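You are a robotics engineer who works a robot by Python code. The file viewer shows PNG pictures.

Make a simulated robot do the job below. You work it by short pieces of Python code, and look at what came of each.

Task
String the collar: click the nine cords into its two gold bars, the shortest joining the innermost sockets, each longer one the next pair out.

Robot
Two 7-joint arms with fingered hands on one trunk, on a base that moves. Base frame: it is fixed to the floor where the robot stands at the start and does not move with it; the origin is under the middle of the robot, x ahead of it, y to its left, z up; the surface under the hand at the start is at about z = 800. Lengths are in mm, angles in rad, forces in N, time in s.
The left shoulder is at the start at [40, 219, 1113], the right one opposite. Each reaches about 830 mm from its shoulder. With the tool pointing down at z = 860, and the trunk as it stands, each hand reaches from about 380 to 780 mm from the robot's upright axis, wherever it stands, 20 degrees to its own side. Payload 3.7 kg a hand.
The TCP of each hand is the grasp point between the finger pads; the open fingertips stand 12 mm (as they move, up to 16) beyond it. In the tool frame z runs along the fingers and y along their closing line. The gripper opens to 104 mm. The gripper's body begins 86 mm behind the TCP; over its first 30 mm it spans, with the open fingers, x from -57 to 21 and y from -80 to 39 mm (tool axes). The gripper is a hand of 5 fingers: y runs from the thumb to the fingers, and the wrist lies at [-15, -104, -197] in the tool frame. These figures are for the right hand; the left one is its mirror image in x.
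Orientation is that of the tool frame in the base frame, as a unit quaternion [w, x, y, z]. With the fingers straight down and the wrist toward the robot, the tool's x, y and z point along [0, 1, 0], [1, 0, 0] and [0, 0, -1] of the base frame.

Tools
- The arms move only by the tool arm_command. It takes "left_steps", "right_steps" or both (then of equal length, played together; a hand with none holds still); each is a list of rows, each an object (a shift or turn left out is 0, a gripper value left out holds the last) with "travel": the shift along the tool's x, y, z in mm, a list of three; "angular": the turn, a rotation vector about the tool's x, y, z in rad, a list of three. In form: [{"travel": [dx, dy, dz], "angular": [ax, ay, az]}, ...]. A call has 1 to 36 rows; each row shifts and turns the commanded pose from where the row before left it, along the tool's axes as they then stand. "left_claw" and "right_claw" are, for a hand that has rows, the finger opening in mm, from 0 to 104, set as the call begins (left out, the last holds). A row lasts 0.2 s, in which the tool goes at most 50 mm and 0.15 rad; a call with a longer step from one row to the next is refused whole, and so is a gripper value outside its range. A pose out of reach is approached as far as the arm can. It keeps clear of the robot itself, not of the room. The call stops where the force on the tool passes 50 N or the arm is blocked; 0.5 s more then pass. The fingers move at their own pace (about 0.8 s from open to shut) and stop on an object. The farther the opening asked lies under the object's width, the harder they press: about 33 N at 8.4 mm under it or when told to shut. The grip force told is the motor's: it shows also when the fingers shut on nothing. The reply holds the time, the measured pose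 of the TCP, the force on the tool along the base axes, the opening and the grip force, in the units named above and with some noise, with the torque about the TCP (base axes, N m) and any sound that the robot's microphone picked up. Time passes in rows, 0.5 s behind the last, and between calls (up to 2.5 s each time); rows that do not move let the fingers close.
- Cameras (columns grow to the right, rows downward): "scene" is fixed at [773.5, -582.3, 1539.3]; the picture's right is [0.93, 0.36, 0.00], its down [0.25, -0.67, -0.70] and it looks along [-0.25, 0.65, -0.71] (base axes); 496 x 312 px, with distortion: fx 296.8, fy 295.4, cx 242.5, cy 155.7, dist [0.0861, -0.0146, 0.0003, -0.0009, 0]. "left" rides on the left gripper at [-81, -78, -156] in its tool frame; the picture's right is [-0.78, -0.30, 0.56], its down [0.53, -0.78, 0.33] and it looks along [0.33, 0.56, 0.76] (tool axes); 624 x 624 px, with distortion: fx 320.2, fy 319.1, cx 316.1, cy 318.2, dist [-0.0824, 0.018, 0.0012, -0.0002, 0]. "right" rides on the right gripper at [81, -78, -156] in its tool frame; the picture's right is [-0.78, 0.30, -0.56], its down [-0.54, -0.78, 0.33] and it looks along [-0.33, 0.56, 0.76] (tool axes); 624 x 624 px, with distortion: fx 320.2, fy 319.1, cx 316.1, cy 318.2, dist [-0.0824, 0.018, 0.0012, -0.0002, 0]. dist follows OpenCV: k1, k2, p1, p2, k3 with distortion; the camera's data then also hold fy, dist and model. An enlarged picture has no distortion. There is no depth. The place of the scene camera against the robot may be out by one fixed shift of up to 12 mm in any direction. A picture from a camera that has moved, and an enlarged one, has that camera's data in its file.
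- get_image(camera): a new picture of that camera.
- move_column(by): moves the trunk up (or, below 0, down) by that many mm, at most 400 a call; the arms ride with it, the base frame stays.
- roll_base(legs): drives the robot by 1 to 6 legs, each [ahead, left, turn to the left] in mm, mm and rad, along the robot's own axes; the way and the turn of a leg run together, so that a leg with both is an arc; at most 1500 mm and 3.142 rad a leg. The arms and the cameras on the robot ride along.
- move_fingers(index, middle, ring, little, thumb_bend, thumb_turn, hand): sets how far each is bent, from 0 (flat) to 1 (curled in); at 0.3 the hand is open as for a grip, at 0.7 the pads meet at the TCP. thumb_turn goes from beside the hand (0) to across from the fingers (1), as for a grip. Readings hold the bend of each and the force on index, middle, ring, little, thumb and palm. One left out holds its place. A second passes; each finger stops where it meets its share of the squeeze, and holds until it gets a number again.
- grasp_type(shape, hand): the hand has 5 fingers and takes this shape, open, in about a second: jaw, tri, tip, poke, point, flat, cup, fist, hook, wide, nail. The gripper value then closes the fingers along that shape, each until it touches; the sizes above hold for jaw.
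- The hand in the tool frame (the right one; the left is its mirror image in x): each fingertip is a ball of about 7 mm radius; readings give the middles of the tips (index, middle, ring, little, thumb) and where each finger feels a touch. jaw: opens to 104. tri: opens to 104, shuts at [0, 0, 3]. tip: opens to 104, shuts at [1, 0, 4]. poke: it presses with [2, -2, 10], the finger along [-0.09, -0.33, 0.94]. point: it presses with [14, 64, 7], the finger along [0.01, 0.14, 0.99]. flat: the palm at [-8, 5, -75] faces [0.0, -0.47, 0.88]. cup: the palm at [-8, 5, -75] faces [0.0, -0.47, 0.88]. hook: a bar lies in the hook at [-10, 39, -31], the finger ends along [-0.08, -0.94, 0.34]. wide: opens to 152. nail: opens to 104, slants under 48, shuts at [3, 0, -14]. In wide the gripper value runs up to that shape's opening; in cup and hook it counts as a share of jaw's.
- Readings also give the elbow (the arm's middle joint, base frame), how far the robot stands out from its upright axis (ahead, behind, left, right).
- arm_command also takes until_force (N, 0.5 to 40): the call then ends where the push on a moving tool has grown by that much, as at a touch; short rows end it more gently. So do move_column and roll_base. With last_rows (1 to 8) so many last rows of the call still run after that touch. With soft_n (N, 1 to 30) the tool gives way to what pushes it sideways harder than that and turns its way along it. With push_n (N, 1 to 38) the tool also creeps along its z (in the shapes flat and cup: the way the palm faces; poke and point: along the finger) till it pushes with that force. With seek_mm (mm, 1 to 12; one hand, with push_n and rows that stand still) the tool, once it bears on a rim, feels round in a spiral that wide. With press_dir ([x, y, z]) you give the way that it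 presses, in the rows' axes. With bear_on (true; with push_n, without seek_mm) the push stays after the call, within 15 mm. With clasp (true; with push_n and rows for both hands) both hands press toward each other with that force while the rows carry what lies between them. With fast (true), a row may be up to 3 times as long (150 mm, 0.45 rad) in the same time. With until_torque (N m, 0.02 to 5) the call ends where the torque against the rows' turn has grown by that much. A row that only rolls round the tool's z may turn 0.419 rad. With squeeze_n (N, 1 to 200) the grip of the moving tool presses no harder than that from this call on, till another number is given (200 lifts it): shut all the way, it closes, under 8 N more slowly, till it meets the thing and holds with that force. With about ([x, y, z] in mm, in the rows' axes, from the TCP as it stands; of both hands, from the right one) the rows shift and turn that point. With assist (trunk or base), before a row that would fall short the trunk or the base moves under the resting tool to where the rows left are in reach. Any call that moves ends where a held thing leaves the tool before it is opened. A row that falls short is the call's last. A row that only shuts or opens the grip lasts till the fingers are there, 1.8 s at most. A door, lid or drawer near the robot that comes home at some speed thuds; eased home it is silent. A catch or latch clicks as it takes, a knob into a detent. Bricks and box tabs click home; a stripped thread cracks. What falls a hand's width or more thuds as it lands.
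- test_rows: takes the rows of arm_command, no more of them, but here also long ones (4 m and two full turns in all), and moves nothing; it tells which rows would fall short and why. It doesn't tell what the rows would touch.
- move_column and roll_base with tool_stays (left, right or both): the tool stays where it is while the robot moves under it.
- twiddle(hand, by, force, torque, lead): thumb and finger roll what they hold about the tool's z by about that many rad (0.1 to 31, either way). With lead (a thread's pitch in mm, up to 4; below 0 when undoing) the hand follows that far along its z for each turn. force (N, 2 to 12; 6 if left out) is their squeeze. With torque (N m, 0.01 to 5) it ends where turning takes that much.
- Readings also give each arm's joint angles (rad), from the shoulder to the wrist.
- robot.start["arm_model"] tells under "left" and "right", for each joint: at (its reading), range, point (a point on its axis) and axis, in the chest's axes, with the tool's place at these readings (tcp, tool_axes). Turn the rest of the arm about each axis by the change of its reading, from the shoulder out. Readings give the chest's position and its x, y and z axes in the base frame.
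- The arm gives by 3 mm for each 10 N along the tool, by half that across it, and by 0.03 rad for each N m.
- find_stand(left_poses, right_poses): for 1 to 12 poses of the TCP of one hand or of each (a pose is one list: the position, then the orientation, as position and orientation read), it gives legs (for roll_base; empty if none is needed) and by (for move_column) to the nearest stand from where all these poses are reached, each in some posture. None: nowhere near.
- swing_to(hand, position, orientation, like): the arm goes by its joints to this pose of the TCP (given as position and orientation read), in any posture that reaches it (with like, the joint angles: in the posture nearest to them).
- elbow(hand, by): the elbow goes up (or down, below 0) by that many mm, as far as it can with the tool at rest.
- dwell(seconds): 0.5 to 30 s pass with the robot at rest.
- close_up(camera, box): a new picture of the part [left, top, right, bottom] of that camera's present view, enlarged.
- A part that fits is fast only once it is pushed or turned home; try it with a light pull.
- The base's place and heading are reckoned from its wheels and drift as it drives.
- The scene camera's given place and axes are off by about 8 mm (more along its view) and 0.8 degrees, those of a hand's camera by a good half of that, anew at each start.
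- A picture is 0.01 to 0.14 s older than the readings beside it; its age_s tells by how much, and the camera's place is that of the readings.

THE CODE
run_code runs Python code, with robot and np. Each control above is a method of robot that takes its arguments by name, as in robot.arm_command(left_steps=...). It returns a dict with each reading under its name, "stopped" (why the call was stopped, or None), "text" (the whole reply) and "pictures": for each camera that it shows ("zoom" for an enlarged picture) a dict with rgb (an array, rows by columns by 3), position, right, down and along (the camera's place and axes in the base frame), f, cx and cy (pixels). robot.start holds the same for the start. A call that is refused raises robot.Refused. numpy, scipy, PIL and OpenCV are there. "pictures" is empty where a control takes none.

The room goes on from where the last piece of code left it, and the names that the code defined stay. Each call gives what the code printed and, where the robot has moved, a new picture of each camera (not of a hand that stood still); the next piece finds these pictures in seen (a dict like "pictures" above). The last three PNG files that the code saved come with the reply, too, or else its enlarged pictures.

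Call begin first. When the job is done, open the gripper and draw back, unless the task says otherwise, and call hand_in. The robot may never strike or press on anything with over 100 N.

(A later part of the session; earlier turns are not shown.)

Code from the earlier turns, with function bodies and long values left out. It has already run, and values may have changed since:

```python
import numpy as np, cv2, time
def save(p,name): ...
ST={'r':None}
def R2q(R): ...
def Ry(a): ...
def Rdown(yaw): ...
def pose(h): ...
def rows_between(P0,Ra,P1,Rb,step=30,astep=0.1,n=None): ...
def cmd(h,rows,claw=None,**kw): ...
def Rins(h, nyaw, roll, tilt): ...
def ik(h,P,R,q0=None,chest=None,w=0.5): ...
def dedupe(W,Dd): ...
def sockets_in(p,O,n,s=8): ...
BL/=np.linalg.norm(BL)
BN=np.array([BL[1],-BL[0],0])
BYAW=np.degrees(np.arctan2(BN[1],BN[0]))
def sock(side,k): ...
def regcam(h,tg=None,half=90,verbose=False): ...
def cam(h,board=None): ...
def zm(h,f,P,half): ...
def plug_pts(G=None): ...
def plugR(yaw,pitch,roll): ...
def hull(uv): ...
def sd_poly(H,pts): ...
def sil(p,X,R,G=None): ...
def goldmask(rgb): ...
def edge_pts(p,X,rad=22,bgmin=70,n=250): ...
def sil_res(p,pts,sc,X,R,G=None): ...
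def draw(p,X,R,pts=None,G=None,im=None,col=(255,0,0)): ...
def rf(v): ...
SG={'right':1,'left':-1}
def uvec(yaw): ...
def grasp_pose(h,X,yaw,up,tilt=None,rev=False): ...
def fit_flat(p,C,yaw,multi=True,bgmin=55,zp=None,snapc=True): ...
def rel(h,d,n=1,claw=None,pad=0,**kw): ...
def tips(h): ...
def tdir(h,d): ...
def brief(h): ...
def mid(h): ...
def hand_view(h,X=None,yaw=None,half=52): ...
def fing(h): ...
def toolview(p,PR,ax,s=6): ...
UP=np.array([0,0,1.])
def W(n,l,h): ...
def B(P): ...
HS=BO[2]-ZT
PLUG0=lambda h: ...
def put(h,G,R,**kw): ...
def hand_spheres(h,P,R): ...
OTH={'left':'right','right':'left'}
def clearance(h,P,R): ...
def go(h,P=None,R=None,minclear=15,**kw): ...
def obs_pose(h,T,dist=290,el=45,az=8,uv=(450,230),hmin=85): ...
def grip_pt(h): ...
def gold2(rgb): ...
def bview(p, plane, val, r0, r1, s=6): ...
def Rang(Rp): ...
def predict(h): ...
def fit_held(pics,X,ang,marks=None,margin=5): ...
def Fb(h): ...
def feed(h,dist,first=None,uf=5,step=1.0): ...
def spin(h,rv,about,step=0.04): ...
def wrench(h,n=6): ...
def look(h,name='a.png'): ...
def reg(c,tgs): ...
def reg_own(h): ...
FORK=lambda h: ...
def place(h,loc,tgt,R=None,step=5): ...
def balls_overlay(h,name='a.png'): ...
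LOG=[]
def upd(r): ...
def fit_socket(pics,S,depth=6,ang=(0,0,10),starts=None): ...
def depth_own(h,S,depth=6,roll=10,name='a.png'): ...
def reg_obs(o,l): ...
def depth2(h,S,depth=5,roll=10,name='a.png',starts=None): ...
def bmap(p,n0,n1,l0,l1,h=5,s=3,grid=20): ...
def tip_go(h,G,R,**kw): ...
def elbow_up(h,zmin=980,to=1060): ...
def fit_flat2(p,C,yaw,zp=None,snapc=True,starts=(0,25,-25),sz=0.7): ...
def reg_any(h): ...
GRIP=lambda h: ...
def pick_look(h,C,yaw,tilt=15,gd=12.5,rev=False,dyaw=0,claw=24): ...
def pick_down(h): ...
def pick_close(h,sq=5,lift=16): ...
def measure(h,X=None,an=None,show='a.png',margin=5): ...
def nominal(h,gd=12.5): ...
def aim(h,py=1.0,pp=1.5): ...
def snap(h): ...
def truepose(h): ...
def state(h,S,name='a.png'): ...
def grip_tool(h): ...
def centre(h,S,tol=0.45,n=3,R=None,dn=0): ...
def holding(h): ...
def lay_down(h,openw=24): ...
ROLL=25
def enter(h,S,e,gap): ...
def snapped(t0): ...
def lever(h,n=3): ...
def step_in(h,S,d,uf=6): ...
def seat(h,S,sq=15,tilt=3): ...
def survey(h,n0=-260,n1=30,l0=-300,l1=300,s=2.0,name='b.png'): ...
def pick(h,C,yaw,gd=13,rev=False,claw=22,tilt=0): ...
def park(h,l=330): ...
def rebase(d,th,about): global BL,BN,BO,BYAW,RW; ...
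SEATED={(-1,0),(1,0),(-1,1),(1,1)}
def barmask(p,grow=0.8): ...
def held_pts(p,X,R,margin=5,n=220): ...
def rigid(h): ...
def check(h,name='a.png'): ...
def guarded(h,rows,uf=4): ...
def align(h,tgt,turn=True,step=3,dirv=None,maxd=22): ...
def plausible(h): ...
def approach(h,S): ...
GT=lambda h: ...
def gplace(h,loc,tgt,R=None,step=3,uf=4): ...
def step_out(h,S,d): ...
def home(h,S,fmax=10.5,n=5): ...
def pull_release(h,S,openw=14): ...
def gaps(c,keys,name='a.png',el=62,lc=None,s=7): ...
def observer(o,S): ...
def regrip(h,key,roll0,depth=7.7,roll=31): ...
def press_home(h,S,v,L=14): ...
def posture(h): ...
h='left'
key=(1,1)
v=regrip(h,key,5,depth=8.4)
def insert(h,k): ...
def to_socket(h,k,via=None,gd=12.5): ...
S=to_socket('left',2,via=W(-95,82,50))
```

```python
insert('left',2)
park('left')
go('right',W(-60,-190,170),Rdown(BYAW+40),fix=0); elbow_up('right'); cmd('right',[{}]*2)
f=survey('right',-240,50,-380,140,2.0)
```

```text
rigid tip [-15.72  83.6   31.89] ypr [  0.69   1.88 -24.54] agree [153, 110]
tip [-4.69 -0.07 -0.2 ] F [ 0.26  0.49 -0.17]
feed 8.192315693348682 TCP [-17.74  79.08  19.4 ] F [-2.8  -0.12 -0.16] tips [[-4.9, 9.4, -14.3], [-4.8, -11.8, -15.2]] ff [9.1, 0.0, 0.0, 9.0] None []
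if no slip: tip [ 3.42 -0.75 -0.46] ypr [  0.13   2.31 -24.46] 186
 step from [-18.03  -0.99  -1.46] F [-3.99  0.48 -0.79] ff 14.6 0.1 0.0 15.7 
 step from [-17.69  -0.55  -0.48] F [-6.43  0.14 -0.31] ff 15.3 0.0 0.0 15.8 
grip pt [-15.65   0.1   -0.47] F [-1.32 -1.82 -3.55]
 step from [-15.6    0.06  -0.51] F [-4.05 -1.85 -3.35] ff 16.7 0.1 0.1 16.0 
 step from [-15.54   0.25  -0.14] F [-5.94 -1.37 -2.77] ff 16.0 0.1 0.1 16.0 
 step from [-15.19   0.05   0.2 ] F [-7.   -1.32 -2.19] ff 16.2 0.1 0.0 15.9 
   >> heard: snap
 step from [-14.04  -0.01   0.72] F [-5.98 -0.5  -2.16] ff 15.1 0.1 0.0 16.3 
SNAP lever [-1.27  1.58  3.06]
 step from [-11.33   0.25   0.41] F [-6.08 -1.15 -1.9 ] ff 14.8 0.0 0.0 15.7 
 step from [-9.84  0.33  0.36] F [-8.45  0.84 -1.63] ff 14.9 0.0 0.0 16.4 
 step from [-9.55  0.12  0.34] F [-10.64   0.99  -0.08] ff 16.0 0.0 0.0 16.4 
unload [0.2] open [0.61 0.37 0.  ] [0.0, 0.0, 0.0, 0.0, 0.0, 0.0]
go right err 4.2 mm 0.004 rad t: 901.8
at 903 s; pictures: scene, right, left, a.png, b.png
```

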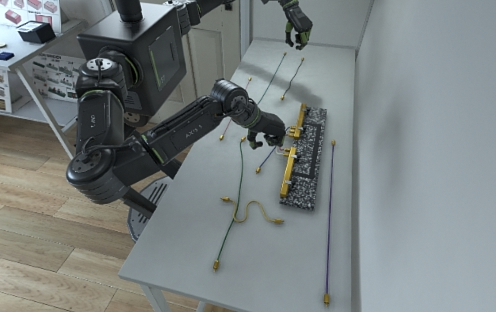

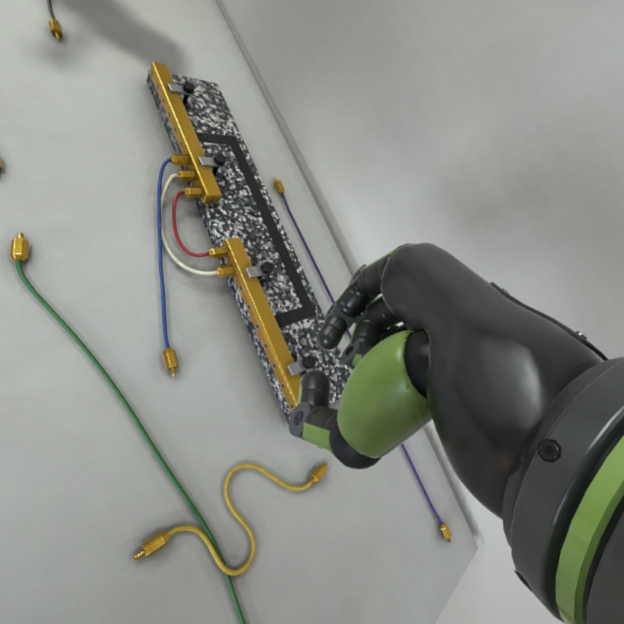

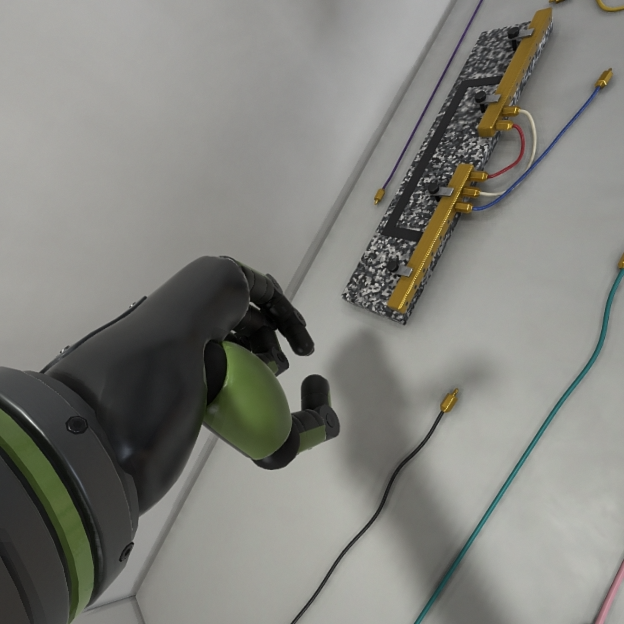

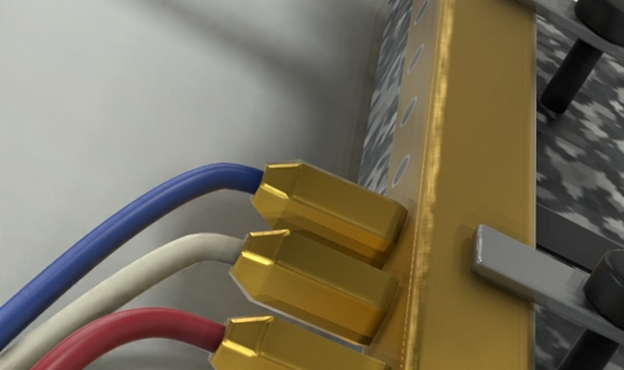

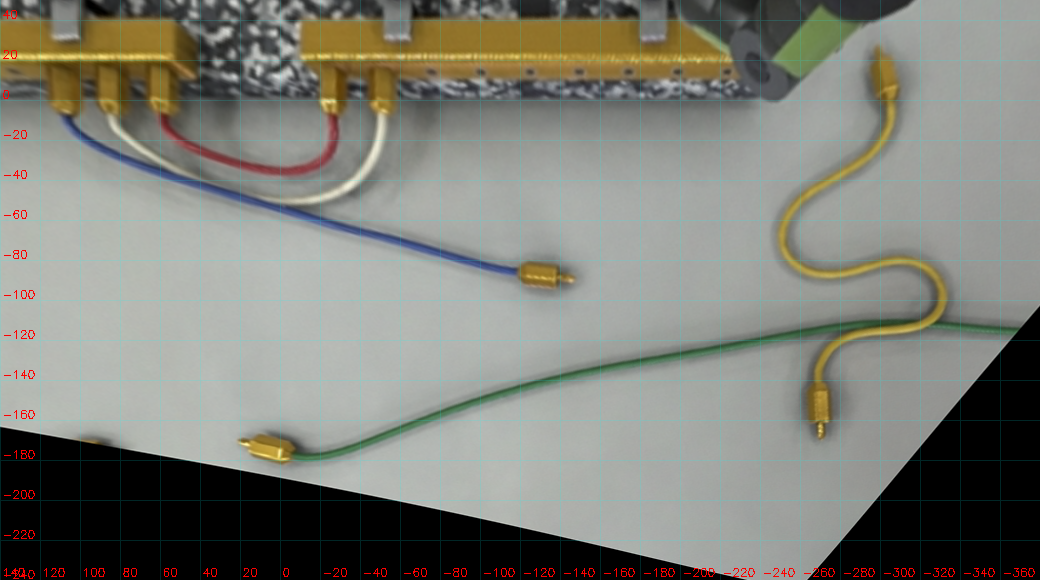

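```python
pick('right',W(-88,-130,5),BYAW-97)
put('right',W(-118,-100,25),Rins('right',BYAW-90,0,0),step=10,fix=0)
put('right',W(-115,-80,30),Rins('right',BYAW-60,0,0),step=10,astep=0.08,fix=0)
S=to_socket('right',2,via=W(-85,-84,42))
insert('right',2)
```

```text
plug [ -88.18 -139.22    5.03] yaw -96.4 score 0.75 reg 1108 [-1.65  1.79  1.47]
low: plug [ -88.02 -139.3     5.21] -97.7 score 0.59 reg 711 err along -0.5 across 0.5 z -4.2
right P [586.1, 56.8, 793.3] F [0.42, -0.58, 3.35] w 8.1 grip 5.1 ff [5.3, 0.0, 4.0] tips [[4.3, 9.9, -14.3], [1.7, -13.9, -15.6]] touch [[4.5, 7.7, -11.5], None, None, None, [1.9, -6.5, -12.7]] stop None
right P [585.7, 57.3, 807.1] F [0.06, 0.08, -0.23] w 5.3 grip 5.0 ff [4.0, 0.1, 3.9] tips [[3.9, 9.0, -13.4], [3.3, -12.3, -15.0]] touch [[2.7, 3.6, -9.2], None, None, None, [2.0, -6.3, -10.0]] stop None
right P [617.5, 111.6, 832.0] F [-0.07, 0.07, -0.45] w 4.7 grip 10.0 ff [8.7, 0.1, 9.4] tips [[4.5, 7.5, -13.2], [2.8, -12.1, -15.2]] touch [[2.8, 3.7, -8.8], None, None, None, [2.5, -7.2, -9.6]] stop None
tip [-28.58 -82.94  40.61] ypr [ 1.12  2.62 18.86] inl [137, 118] reg 1585 291 in tool [ -8.43  -0.37 -11.12] [-0.99  0.02 -0.15]
plausible True [1.093, 0.574, -1.114, 1.213, 2.224, -0.824, -1.211] [1.115, 0.728, -1.326, 1.379, 2.339, -1.047, -1.326]
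rigid tip [-15.16 -84.85  31.69] ypr [-0.39  1.89 18.75] agree [138, 91]
tip [-4.65  0.15 -0.56] F [-0.18  0.03 -0.16]
feed 8.146332175194992 TCP [-17.18 -79.45  20.7 ] F [-1.18  1.7  -0.14] tips [[4.5, 7.5, -13.2], [5.3, -12.8, -14.7]] ff [10.1, 0.0, 0.1, 8.8] None []
if no slip: tip [2.67 0.81 0.9 ] ypr [-0.38  1.94 18.72] 215
 step from [-18.67   1.1    0.09] F [-3.02  2.45  0.45] ff 16.7 0.0 0.0 14.9 
 step from [-17.36   1.06  -0.09] F [-4.83  3.43  0.59] ff 17.4 0.1 0.0 16.0 
 step from [-15.91   0.2   -0.31] F [-6.7   3.21  0.35] ff 17.8 0.0 0.0 15.9 
grip pt [-15.19  -0.13  -0.56] F [-3.11  2.35 -3.86]
 step from [-15.15  -0.13  -0.59] F [-6.98  2.9  -2.82] ff 20.0 0.1 0.1 17.8 
 step from [-14.92   0.06  -0.62] F [-5.91  2.86 -3.35] ff 19.5 0.1 0.0 18.0 
   >> heard: snap
 step from [-13.28   0.26   0.06] F [-6.1   2.81 -3.73] ff 19.2 0.1 0.0 18.4 
SNAP lever [ 1.37  0.46 -1.68]
 step from [-11.55   0.21   0.08] F [-6.66  3.96 -3.53] ff 19.8 0.0 0.1 17.9 
 step from [-11.05  -0.3    0.22] F [-9.5   3.93 -3.45] ff 20.2 0.0 0.0 17.8 
 step from [-11.    -0.31   0.22] F [-11.81   2.08  -2.54] ff 18.7 0.1 0.0 18.2 
unload [-1.1] open [-0.32  0.11  0.01] [0.1, 0.0, 0.1, 0.0, 0.0, 0.0]
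at 963 s; pictures: scene, right, left, b.png, a.png
```

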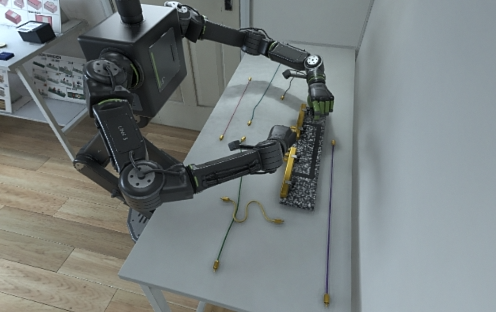

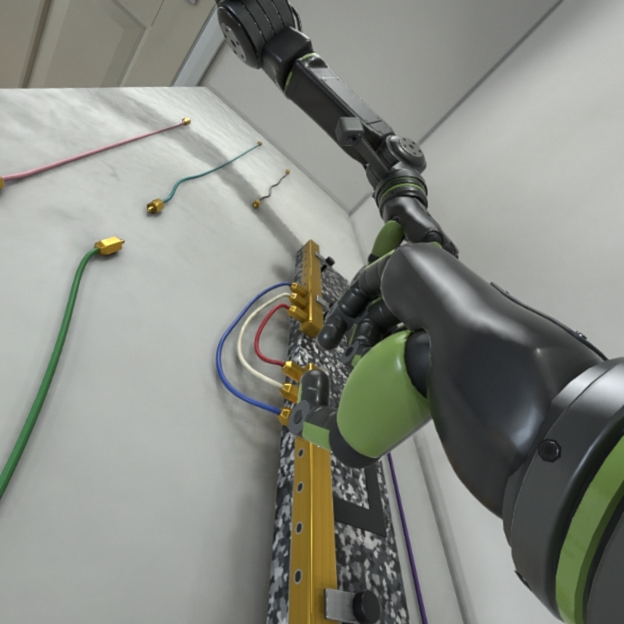

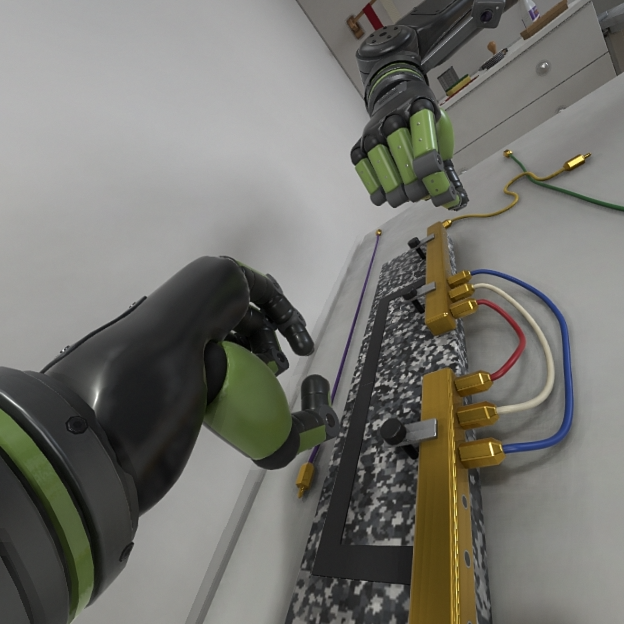

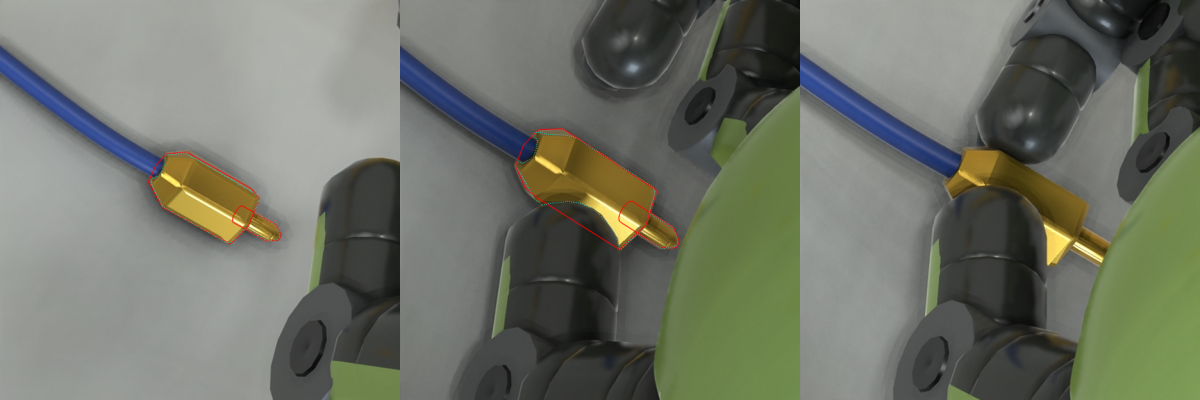

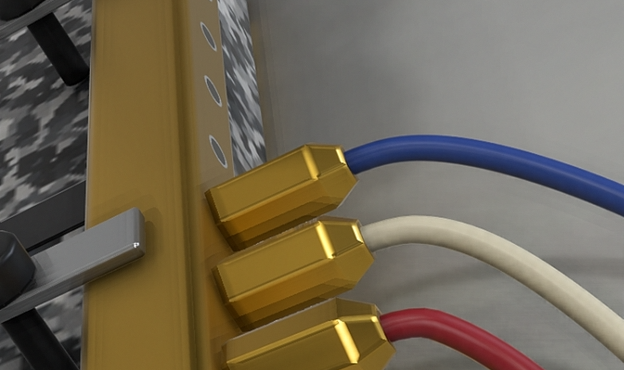

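```python
def place(h,loc,tgt,R=None,step=5):
    Pt,Rt=truepose(h); R=Rt if R is None else R
    if np.linalg.norm(tgt-R@loc-Pt)>90: raise RuntimeError('large move')
    return guarded(h,rows_between(Pt,Rt,tgt-R@loc,R,min(step,5),0.04),4)
park('left',420)
go('right',W(-10,-280,150),Rins('right',BYAW+10,0,0),fix=0)
pick('right',W(12,-302,5),BYAW+10,claw=21); print(ST['r']['right_joint angles'])
```

```text
plug [  18.86 -300.71    5.12] yaw 13.7 score 0.72 reg 813 [0.34 3.64 2.18]
low: plug [  18.75 -300.54    5.21] 12.8 score 0.56 reg 739 err along -0.9 across -0.4 z -5.1
low: plug [  18.75 -300.48    5.2 ] 12.7 score 0.56 reg 739 err along 0.1 across -0.3 z -5.3
right P [693.6, -106.7, 792.9] F [-0.4, 0.06, 2.8] w 8.2 grip 5.1 ff [5.3, 0.0, 4.5] tips [[4.1, 10.0, -13.5], [2.3, -12.7, -15.7]] touch [[4.2, 6.5, -11.7], None, None, None, [2.4, -6.6, -12.6]] stop None
right P [694.6, -106.1, 807.9] F [0.02, -0.28, 0.09] w 6.0 grip 3.3 ff [2.2, 0.1, 2.2] tips [[4.2, 9.2, -12.5], [1.9, -12.9, -14.9]] touch [[1.3, 4.5, -9.8], None, None, None, [0.7, -7.1, -9.9]] stop None
[1.302, 0.747, -1.401, 0.86, 2.072, -1.536, -1.756]
at 984 s; pictures: scene, right, left, b.png
```

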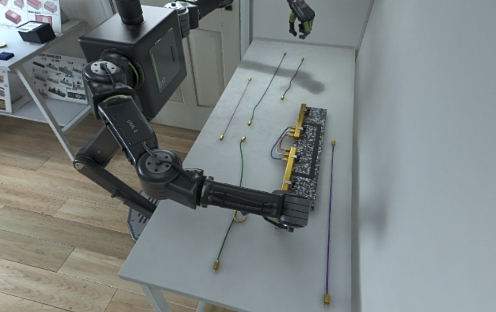

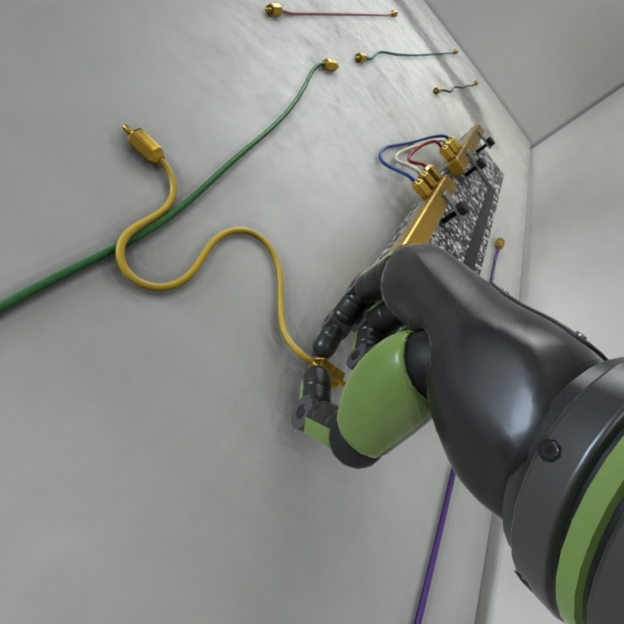

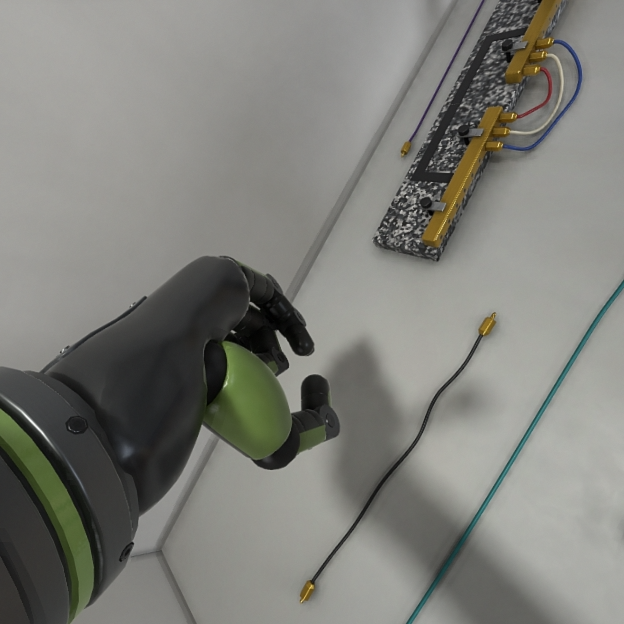

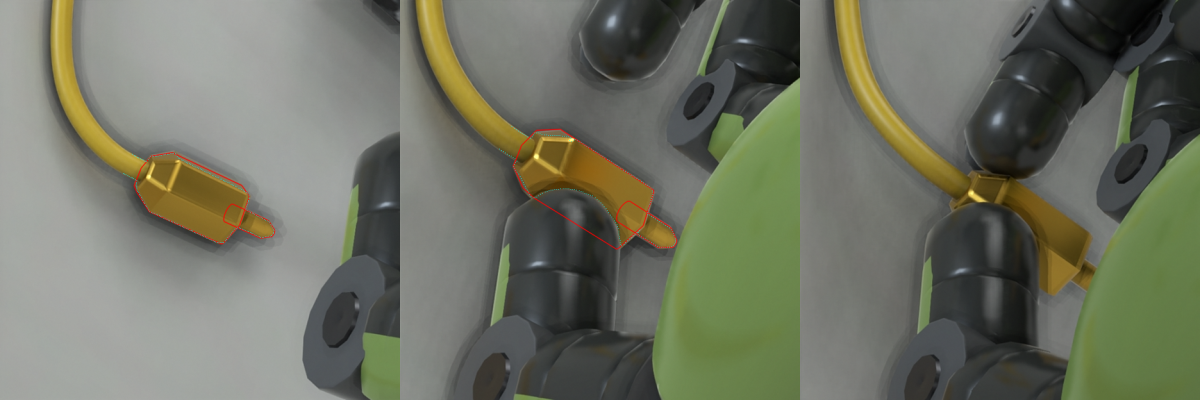

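```python
brief('right'); cmd('right',[{}]*8,claw=0,squeeze_n=10); brief('right'); save(hand_view('right')[130:500],'a.png')
```

```text
right P [694.7, -105.8, 807.8] F [-0.04, 0.33, -0.22] w 5.4 grip 4.2 ff [4.1, 0.0, 4.1] tips [[4.2, 9.2, -12.5], [2.4, -12.8, -15.2]] touch [[1.5, 3.2, -10.0], None, None, None, [1.3, -6.6, -10.1]] stop None
right P [694.7, -105.8, 807.8] F [0.02, 0.21, -0.1] w 5.2 grip 5.0 ff [4.1, 0.0, 3.9] tips [[4.2, 9.2, -12.5], [2.8, -12.2, -15.4]] touch [[0.6, 3.2, -9.0], None, None, None, [1.0, -6.5, -11.1]] stop None
at 986 s; pictures: scene, a.png
```

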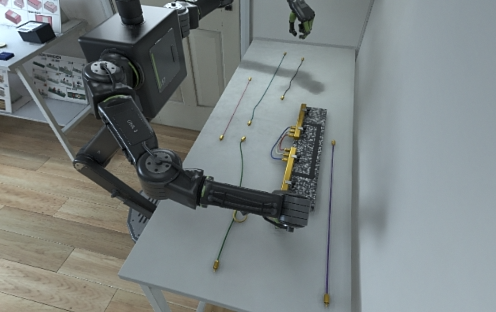

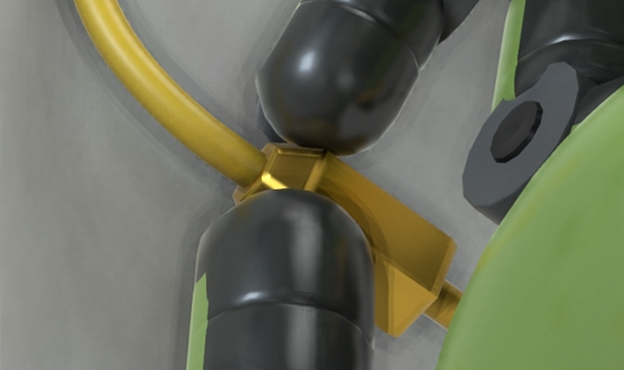

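```python
rel('right',-8*BL,n=2); lay_down('right',22)
pick('right',W(10,-310,5),BYAW+10,claw=21,gd=11.5); brief('right')
```

```text
down [   4.3  -316.71    3.11] True
plug [  21.54 -309.09    5.13] yaw 6.6 score 0.73 reg 796 [0.59 2.86 1.94]
low: plug [  21.4  -308.97    5.22] 5.5 score 0.56 reg 708 err along 0.3 across 0.6 z -5.9
right P [700.2, -112.5, 792.0] F [0.03, 0.21, 3.05] w 9.1 grip 4.6 ff [5.8, 0.1, 4.9] tips [[4.3, 10.0, -15.1], [1.8, -13.6, -15.7]] touch [[4.7, 8.0, -10.6], None, None, None, [2.5, -6.4, -12.4]] stop None
right P [700.9, -114.2, 807.2] F [-0.18, -0.1, -0.12] w 6.7 grip 5.3 ff [3.7, 0.0, 3.6] tips [[4.0, 9.6, -14.4], [2.5, -12.5, -15.0]] touch [[0.9, 2.3, -9.4], None, None, None, [1.2, -8.0, -10.9]] stop None
right P [700.9, -114.0, 806.9] F [-0.02, -0.05, -0.03] w 5.3 grip 9.9 ff [8.1, 0.0, 8.6] tips [[4.0, 9.6, -14.4], [3.2, -12.1, -15.0]] touch [[-0.2, 3.0, -8.7], None, None, None, [0.9, -6.9, -10.1]] stop None
at 1007 s; pictures: scene, right, b.png
```

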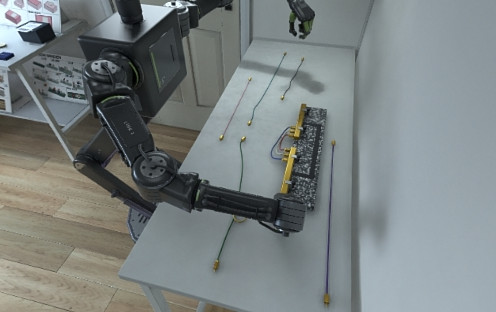

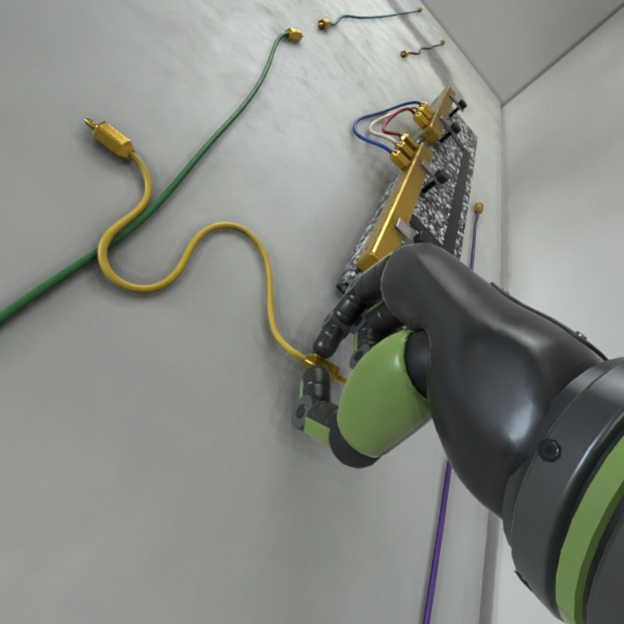

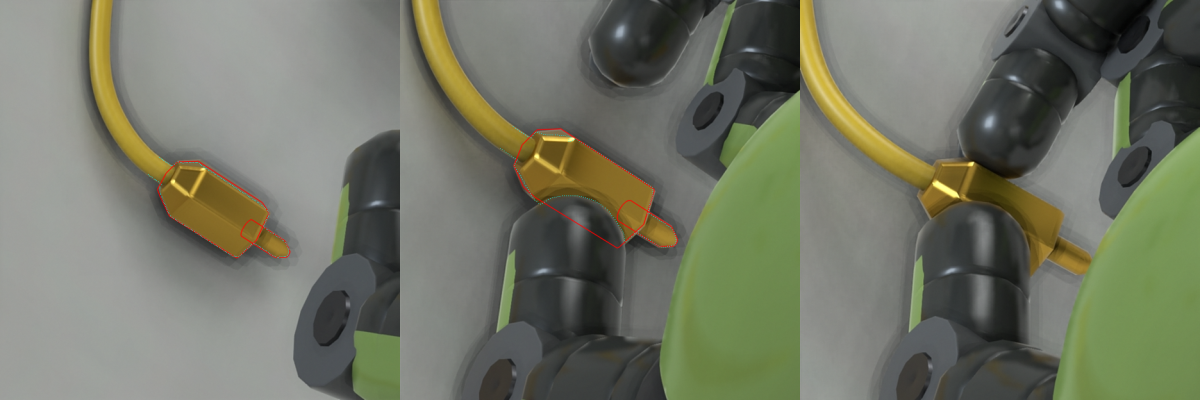

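```python
Rr=Rins('right',BYAW-50,0,0)
put('right',W(-20,-315,70),Rins('right',BYAW-10,0,0),step=10,fix=0)
put('right',W(-90,-300,190),Rr,step=12,fix=0); put('right',W(-140,-280,290),Rr,step=10,fix=0); put('right',W(-140,-275,352),Rr,step=7,fix=0); elbow_up('right')
put('right',W(-112,0,352),Rr,step=12,fix=0); put('right',W(-108,195,350),Rr,step=9,fix=0); cmd('right',[{}]*8); brief('right'); assert holding('right')
put('right',W(-108,175,312),Rr,step=7,fix=0); put('right',W(-110,90,280),Rr,step=9,fix=0); put('right',W(-114,-60,170),Rr,step=11,fix=0); put('right',W(-116,-145,55),Rr,step=11,fix=0)
S=to_socket('right',3,via=W(-88,-115,45),gd=12)
```

```text
go right err 3.7 mm 0.007 rad t: 1022.1
right P [536.0, 381.3, 1142.5] F [0.04, 0.11, -0.19] w 5.5 grip 9.9 ff [8.3, 0.0, 7.8] tips [[3.5, 8.3, -14.1], [4.1, -12.2, -14.9]] touch [[3.2, 3.2, -8.9], None, None, None, [2.5, -6.9, -10.8]] stop None
right P [620.0, 89.3, 831.6] F [0.4, -0.09, -0.28] w 5.1 grip 9.5 ff [9.2, 0.1, 8.8] tips [[3.5, 8.3, -14.1], [1.8, -12.7, -15.1]] touch [[-0.6, 2.7, -8.5], None, None, None, [1.7, -8.2, -11.9]] stop None
tip [ -28.61 -107.27   39.58] ypr [-1.76  5.94 23.47] inl [135, 113] reg 1467 219 in tool [ -7.73  -1.52 -11.94] [-0.98 -0.01 -0.22]
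plausible True [1.063, 0.518, -1.058, 1.21, 2.135, -0.817, -1.168] [1.215, 0.777, -1.492, 1.36, 2.492, -1.038, -1.443]
at 1052 s; pictures: scene, right, left, a.png
```

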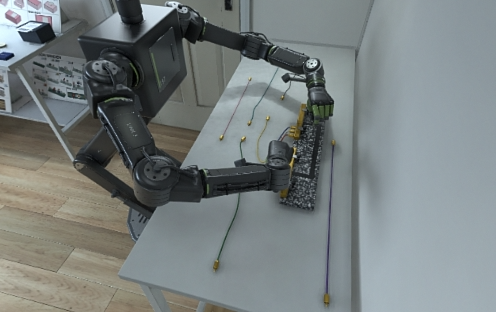

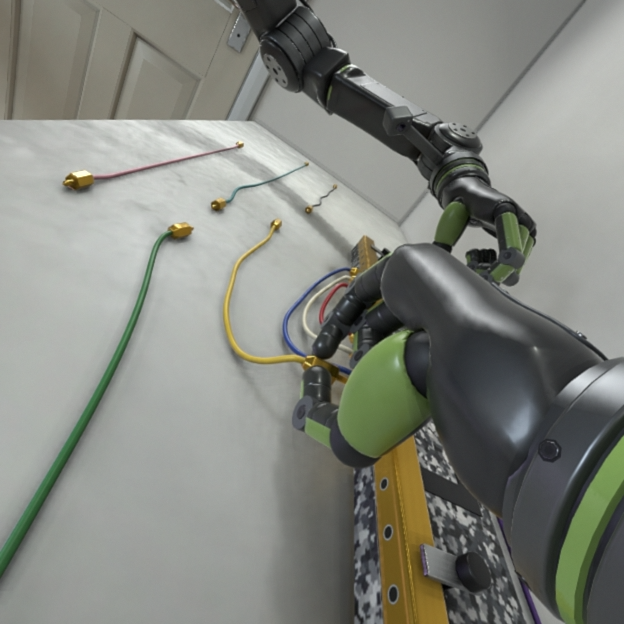

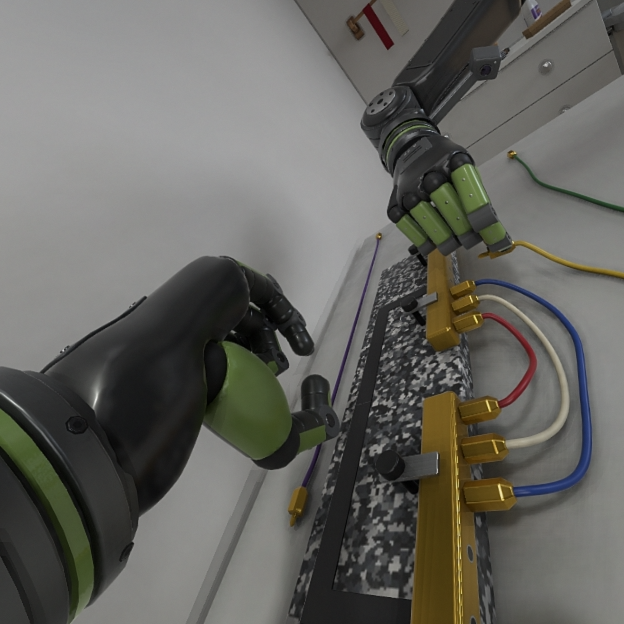

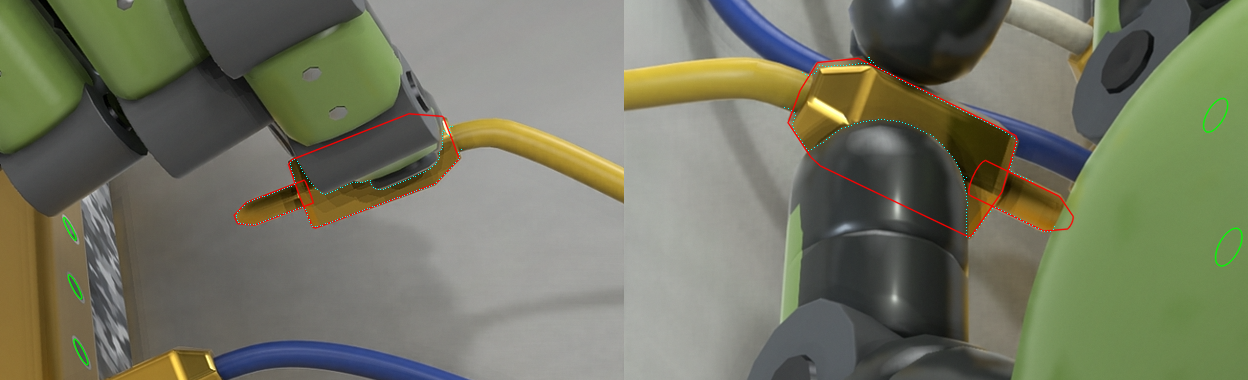

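```python
insert('right',3)
park('right')
go('left',W(-70,190,170),Rdown(BYAW-40),fix=0); elbow_up('left'); cmd('left',[{}]*2)
f=survey('left',-240,30,-140,380,2.0)
```

```text
rigid tip [ -14.99 -106.92   33.83] ypr [-0.4   2.19 23.08] agree [136, 117]
tip [-5.16 -0.6  -0.67] F [-0.4   0.19  0.09]
feed 8.656228022892046 TCP [ -18.19 -101.76   19.2 ] F [-2.26  1.03  0.52] tips [[3.5, 8.3, -14.1], [3.6, -12.5, -14.9]] ff [9.5, 0.1, 0.1, 9.3] None []
if no slip: tip [ 2.51  0.24 -0.56] ypr [-0.88  2.15 23.07] 136
 step from [-17.81   0.25  -1.21] F [-4.43  0.41 -0.23] ff 15.3 0.0 0.0 16.4 
 step from [-17.34   0.33  -0.76] F [-5.69 -0.01  0.32] ff 16.1 0.1 0.0 18.0 
stopped in row 7 (right hand): the force on the tool changed by as muc [ 1.15 -0.52 -2.1 ]
Traceback (most recent call last):
  File "code80", line 19, in seat
    centre(h,S,R=Rins(h,BYAW-SG[h]*2,ROLL,tilt),dn=0.2*min(0,F[0]),n=2)
    ~~~~~~^^^^^^^^^^^^^^^^^^^^^^^^^^^^^^^^^^^^^^^^^^^^^^^^^^^^^^^^^^^^^
  File "code69", line 9, in centre
    place(h,g,S+BN*(e[0]+dn),R,step=3); R=None; dn=0
    ~~~~~^^^^^^^^^^^^^^^^^^^^^^^^^^^^^
  File "code106", line 5, in place
    return guarded(h,rows_between(Pt,Rt,tgt-R@loc,R,min(step,5),0.04),4)
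  File "code89", line 51, in guarded
    print(r['stopped'][:70],Fb(h)); raise RuntimeError('unexpected touch')
                                    ^^^^^^^^^^^^^^^^^^^^^^^^^^^^^^^^^^^^^^
RuntimeError: unexpected touch
at 1067 s; pictures: scene, right, a.png
```

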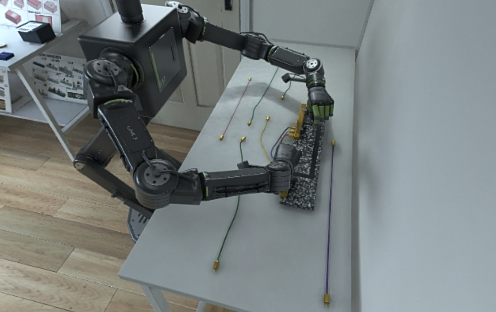

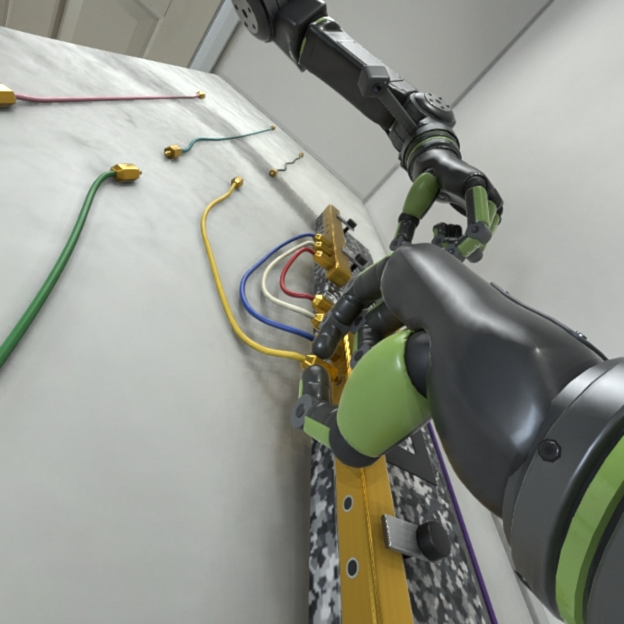

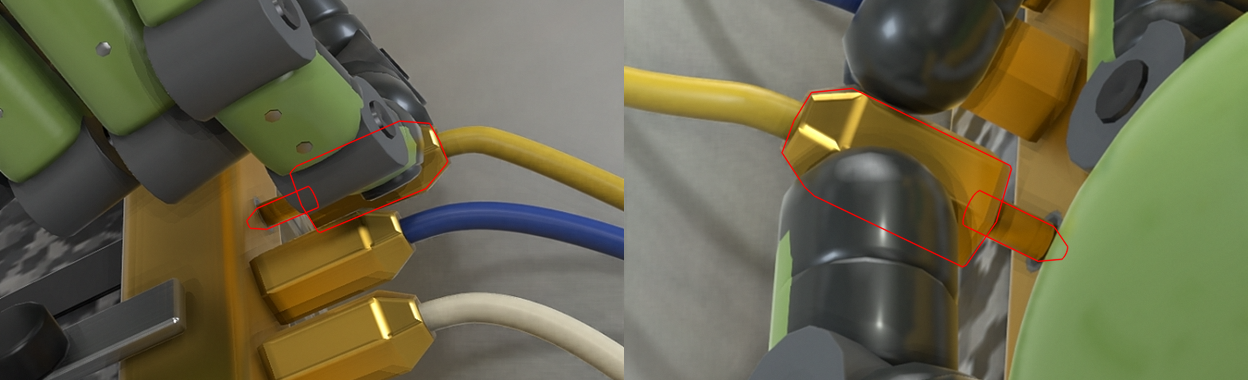

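```python
def place(h,loc,tgt,R=None,step=5,uf=4):
    Pt,Rt=truepose(h); R=Rt if R is None else R
    if np.linalg.norm(tgt-R@loc-Pt)>90: raise RuntimeError('large move')
    return guarded(h,rows_between(Pt,Rt,tgt-R@loc,R,min(step,5),0.04),uf)
def centre(h,S,tol=0.45,n=3,R=None,dn=0):
    g=grip_tool(h)
    for i in range(n+1):
        fh,nh=reg_own(h); assert nh>50
        Pt,Rt=truepose(h); G=Pt+Rt@g; e=B(G)-B(S)
        assert np.hypot(e[1],e[2])<5
        if (R is None and np.hypot(e[1],e[2])<tol) or i==n: break
        place(h,g,S+BN*(e[0]+dn),R,step=3,uf=10); R=None; dn=0
    print('grip pt',e,'F',Fb(h)); return e
def step_in(h,S,d,uf=6):
    g=grip_tool(h); fh,nh=reg_own(h); Pt,Rt=truepose(h); e=B(Pt+Rt@g)-B(S); c=-0.8*(e[1]*BL+e[2]*UP)
    if nh<50 or np.linalg.norm(c)>2.5: print('  (no correction)',nh,e); c=c*0
    P0,R=pose(h); n=max(2,int(round(d/0.5))); rows=[{'travel':(R.T@(BN*d+c)/n).tolist()}]*n
    r=cmd(h,rows,until_force=uf); st=r['stopped']; r=cmd(h,[{}]*3); ff=r[h+'_finger forces']
    print(' step',e,'F',Fb(h),'ff',ff[0],ff[4],'stop' if st else ''); return Fb(h)
def finish(h,k,tilt=3):
    S=sock(-SG[h],k); t0=len(LOG)
    centre(h,S,R=Rins(h,BYAW-SG[h]*2,ROLL,tilt),n=2)
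    for i in range(9):
        F=step_in(h,S,1.5)
        if snapped(t0) or F[0]<-12.5: break
    if not snapped(t0): look(h); raise RuntimeError('no snap')
    home(h,S,fmax=10.5,n=6); SEATED.add((-SG[h],k)); pull_release(h,S)
    o=OTH[h]; fo=cam(o); save(zm(o,fo,S-12*BN,52)['rgb'][130:500],'a.png')
state('right',S)
finish('right',3)
park('right')
go('left',W(-70,190,170),Rdown(BYAW-40),fix=0); elbow_up('left'); cmd('left',[{}]*2)
f=survey('left',-240,30,-140,380,2.0)
```

```text
if no slip: tip [ 4.19 -1.52  3.31] ypr [-7.96 12.47 23.98] 156
grip pt [-16.25   0.5    0.15] F [-0.92  1.46 -4.25]
 step [-16.21   0.52   0.1 ] F [-3.05  2.52 -3.06] ff 18.9 17.3 
 step [-16.25   0.3   -0.02] F [-5.39  2.8  -3.38] ff 19.1 17.0 
 step [-15.96   0.15  -0.1 ] F [-6.15  1.82 -2.07] ff 17.5 16.3 
 step [-14.9   -0.1    0.63] F [-7.62  1.71 -1.65] ff 16.9 15.8 
 step [-14.03   0.17   0.4 ] F [-5.71  2.51 -1.6 ] ff 17.4 15.1 
   >> heard: snap
 step [-11.17  -0.12   0.23] F [-6.18  2.46 -0.75] ff 17.2 15.0 
 step [-9.76 -0.08  0.07] F [-8.43  1.93 -0.55] ff 17.5 15.4 
 step [-9.48 -0.12  0.1 ] F [-9.97  1.54 -0.4 ] ff 18.1 15.9 
 step [-9.09  0.01  0.05] F [-10.63   1.02  -0.06] ff 17.9 16.5 
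unload [-3.   0.8] open [0.39 0.47 0.08] [0.1, 0.0, 0.1, 0.1, 0.1, 0.0]
go right err 4.3 mm 0.009 rad t: 1093.3
at 1096 s; pictures: scene, right, left, a.png, b.png
```

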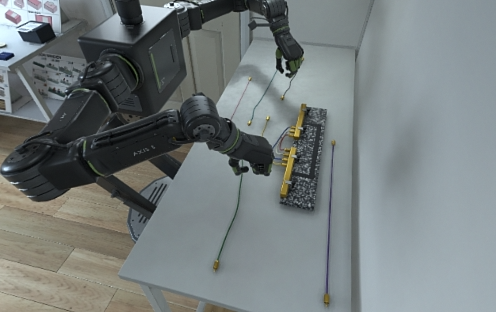

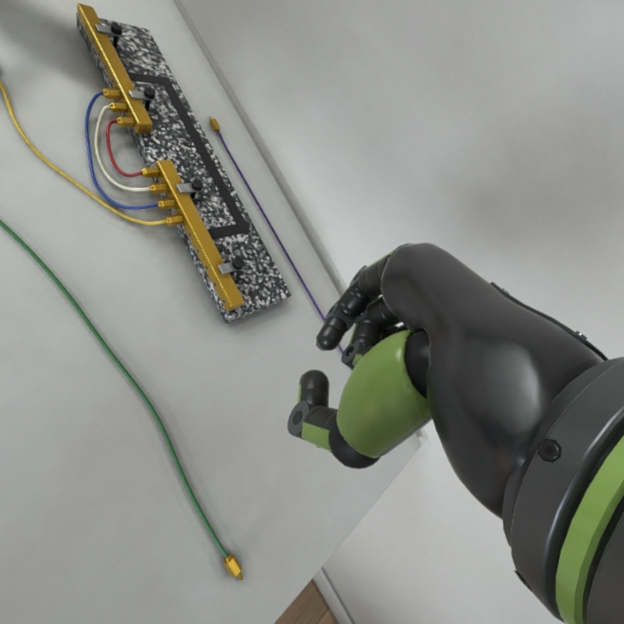

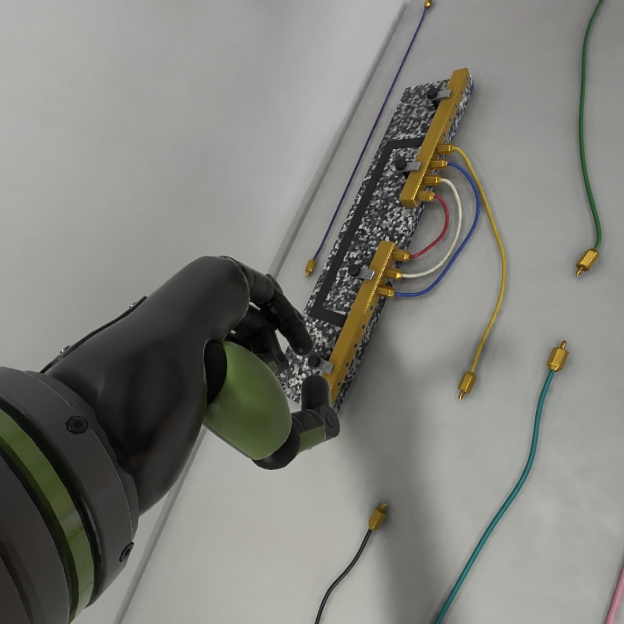

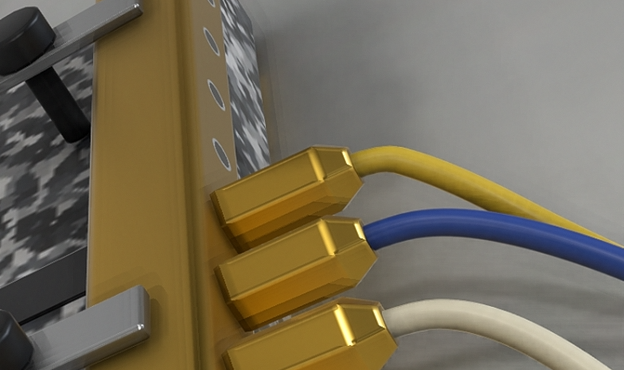

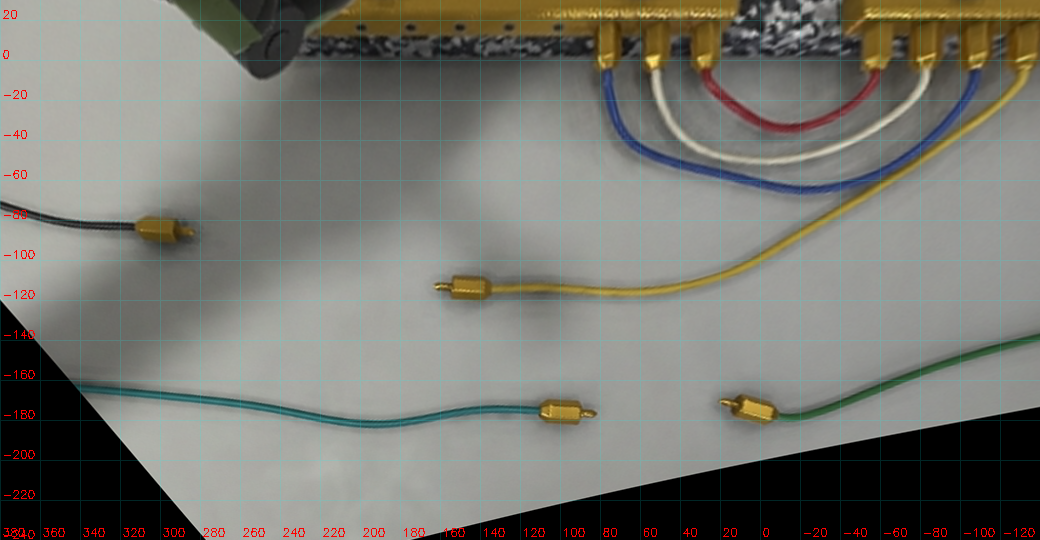

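```python
pick('left',W(-114,146,5),BYAW+89,gd=12); brief('left')
put('left',W(-140,118,25),Rins('left',BYAW+80,0,0),step=10,fix=0)
put('left',W(-135,100,30),Rins('left',BYAW+55,0,0),step=10,astep=0.08,fix=0)
S=to_socket('left',3,via=W(-90,107,42),gd=12)
insert('left',3)
```

```text
go left err 3.0 mm 0.008 rad t: 1098.5
plug [-113.85  154.46    5.2 ] yaw 86.7 score 0.72 reg 1086 [-2.22 -0.32  2.69]
low: plug [-113.64  154.55    5.22] 87.6 score 0.58 reg 696 err along 0.1 across -0.8 z -5.3
low: plug [-113.65  154.52    5.22] 87.3 score 0.57 reg 691 err along -0.5 across 0.9 z -5.4
left P [532.2, 330.1, 792.4] F [0.35, 0.21, 2.88] w 8.1 grip 4.8 ff [7.6, 0.0, 5.5] tips [[-4.1, 10.0, -13.8], [-3.2, -13.0, -16.7]] touch [[-5.3, 8.5, -10.9], None, None, None, [-1.9, -8.0, -12.7]] stop None
left P [531.3, 330.1, 808.7] F [-0.35, 0.25, 0.53] w 6.9 grip 5.3 ff [3.1, 0.0, 3.1] tips [[-3.7, 9.7, -14.4], [-3.2, -13.0, -16.7]] touch [[-1.2, 4.0, -9.7], None, None, None, [-2.0, -6.4, -11.3]] stop None
left P [531.5, 330.2, 808.6] F [-0.32, 0.0, 0.04] w 5.3 grip 9.7 ff [8.4, 0.0, 9.2] tips [[-3.7, 9.7, -14.4], [-3.5, -13.1, -14.5]] touch [[-1.5, 2.7, -9.2], None, None, None, [-1.7, -6.6, -10.1]] stop None
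go left err 3.0 mm 0.005 rad t: 1113.8
left P [598.1, 293.1, 832.2] F [-0.02, 0.17, -0.28] w 5.0 grip 9.7 ff [8.6, 0.1, 8.3] tips [[-5.2, 8.0, -13.6], [-4.2, -11.8, -15.4]] touch [[-2.9, 2.9, -9.4], None, None, None, [-3.6, -6.4, -11.0]] stop None
tip [-30.9  108.7   40.35] ypr [  1.71   1.75 -23.57] inl [147, 123] reg 1198 147 in tool [  7.57  -0.46 -11.02] [ 0.99 -0.03 -0.15]
plausible True [1.173, 0.75, -1.393, 1.363, 2.405, -1.07, -1.372] [1.154, 0.595, -1.225, 1.255, 2.297, -0.735, -1.213]
rigid tip [-16.01 107.1   31.91] ypr [  0.66   1.91 -23.6 ] agree [149, 112]
tip [-3.64 -0.85  0.02] F [ 0.06 -0.08 -0.09]
feed 7.141764704314186 TCP [-16.13 103.44  19.7 ] F [-1.71 -0.36 -0.36] tips [[-5.2, 8.0, -13.6], [-4.2, -11.8, -15.4]] ff [10.4, 0.0, 0.1, 9.3] None []
if no slip: tip [ 2.01  0.44 -0.28] ypr [  0.19   2.19 -23.39] 112
 step [-17.98   0.18  -0.58] F [-3.91 -0.56 -0.96] ff 17.0 16.9 
 step [-16.98   0.17  -0.27] F [-6.19  0.02 -0.97] ff 16.9 17.8 
grip pt [-15.87  -0.12   0.14] F [-3.45 -4.26 -2.07]
 step [-15.87  -0.11   0.15] F [-4.84 -3.99 -1.8 ] ff 19.2 16.3 
 step [-15.33  -0.55  -0.13] F [-6.25 -3.77 -1.68] ff 19.7 16.9 
 step [-14.77  -0.22  -0.28] F [-8.29 -4.2  -2.71] ff 20.8 17.3 
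   >> heard: snap
 step [-14.1    0.29   0.29] F [-6.44 -3.58 -2.12] ff 19.4 16.4 
SNAP lever [ 0.14 -1.06  1.39]
 step [-11.24   0.47   0.25] F [-7.94 -3.56 -1.64] ff 19.9 16.7 
 step [-10.56   0.01   0.06] F [-10.62  -3.1   -1.21] ff 19.7 17.3 
unload [-0.3] open [ 0.11 -0.81 -0.63] [0.1, 0.1, 0.2, 0.1, 0.0, 0.0]
at 1157 s; pictures: scene, right, left, b.png, a.png
```

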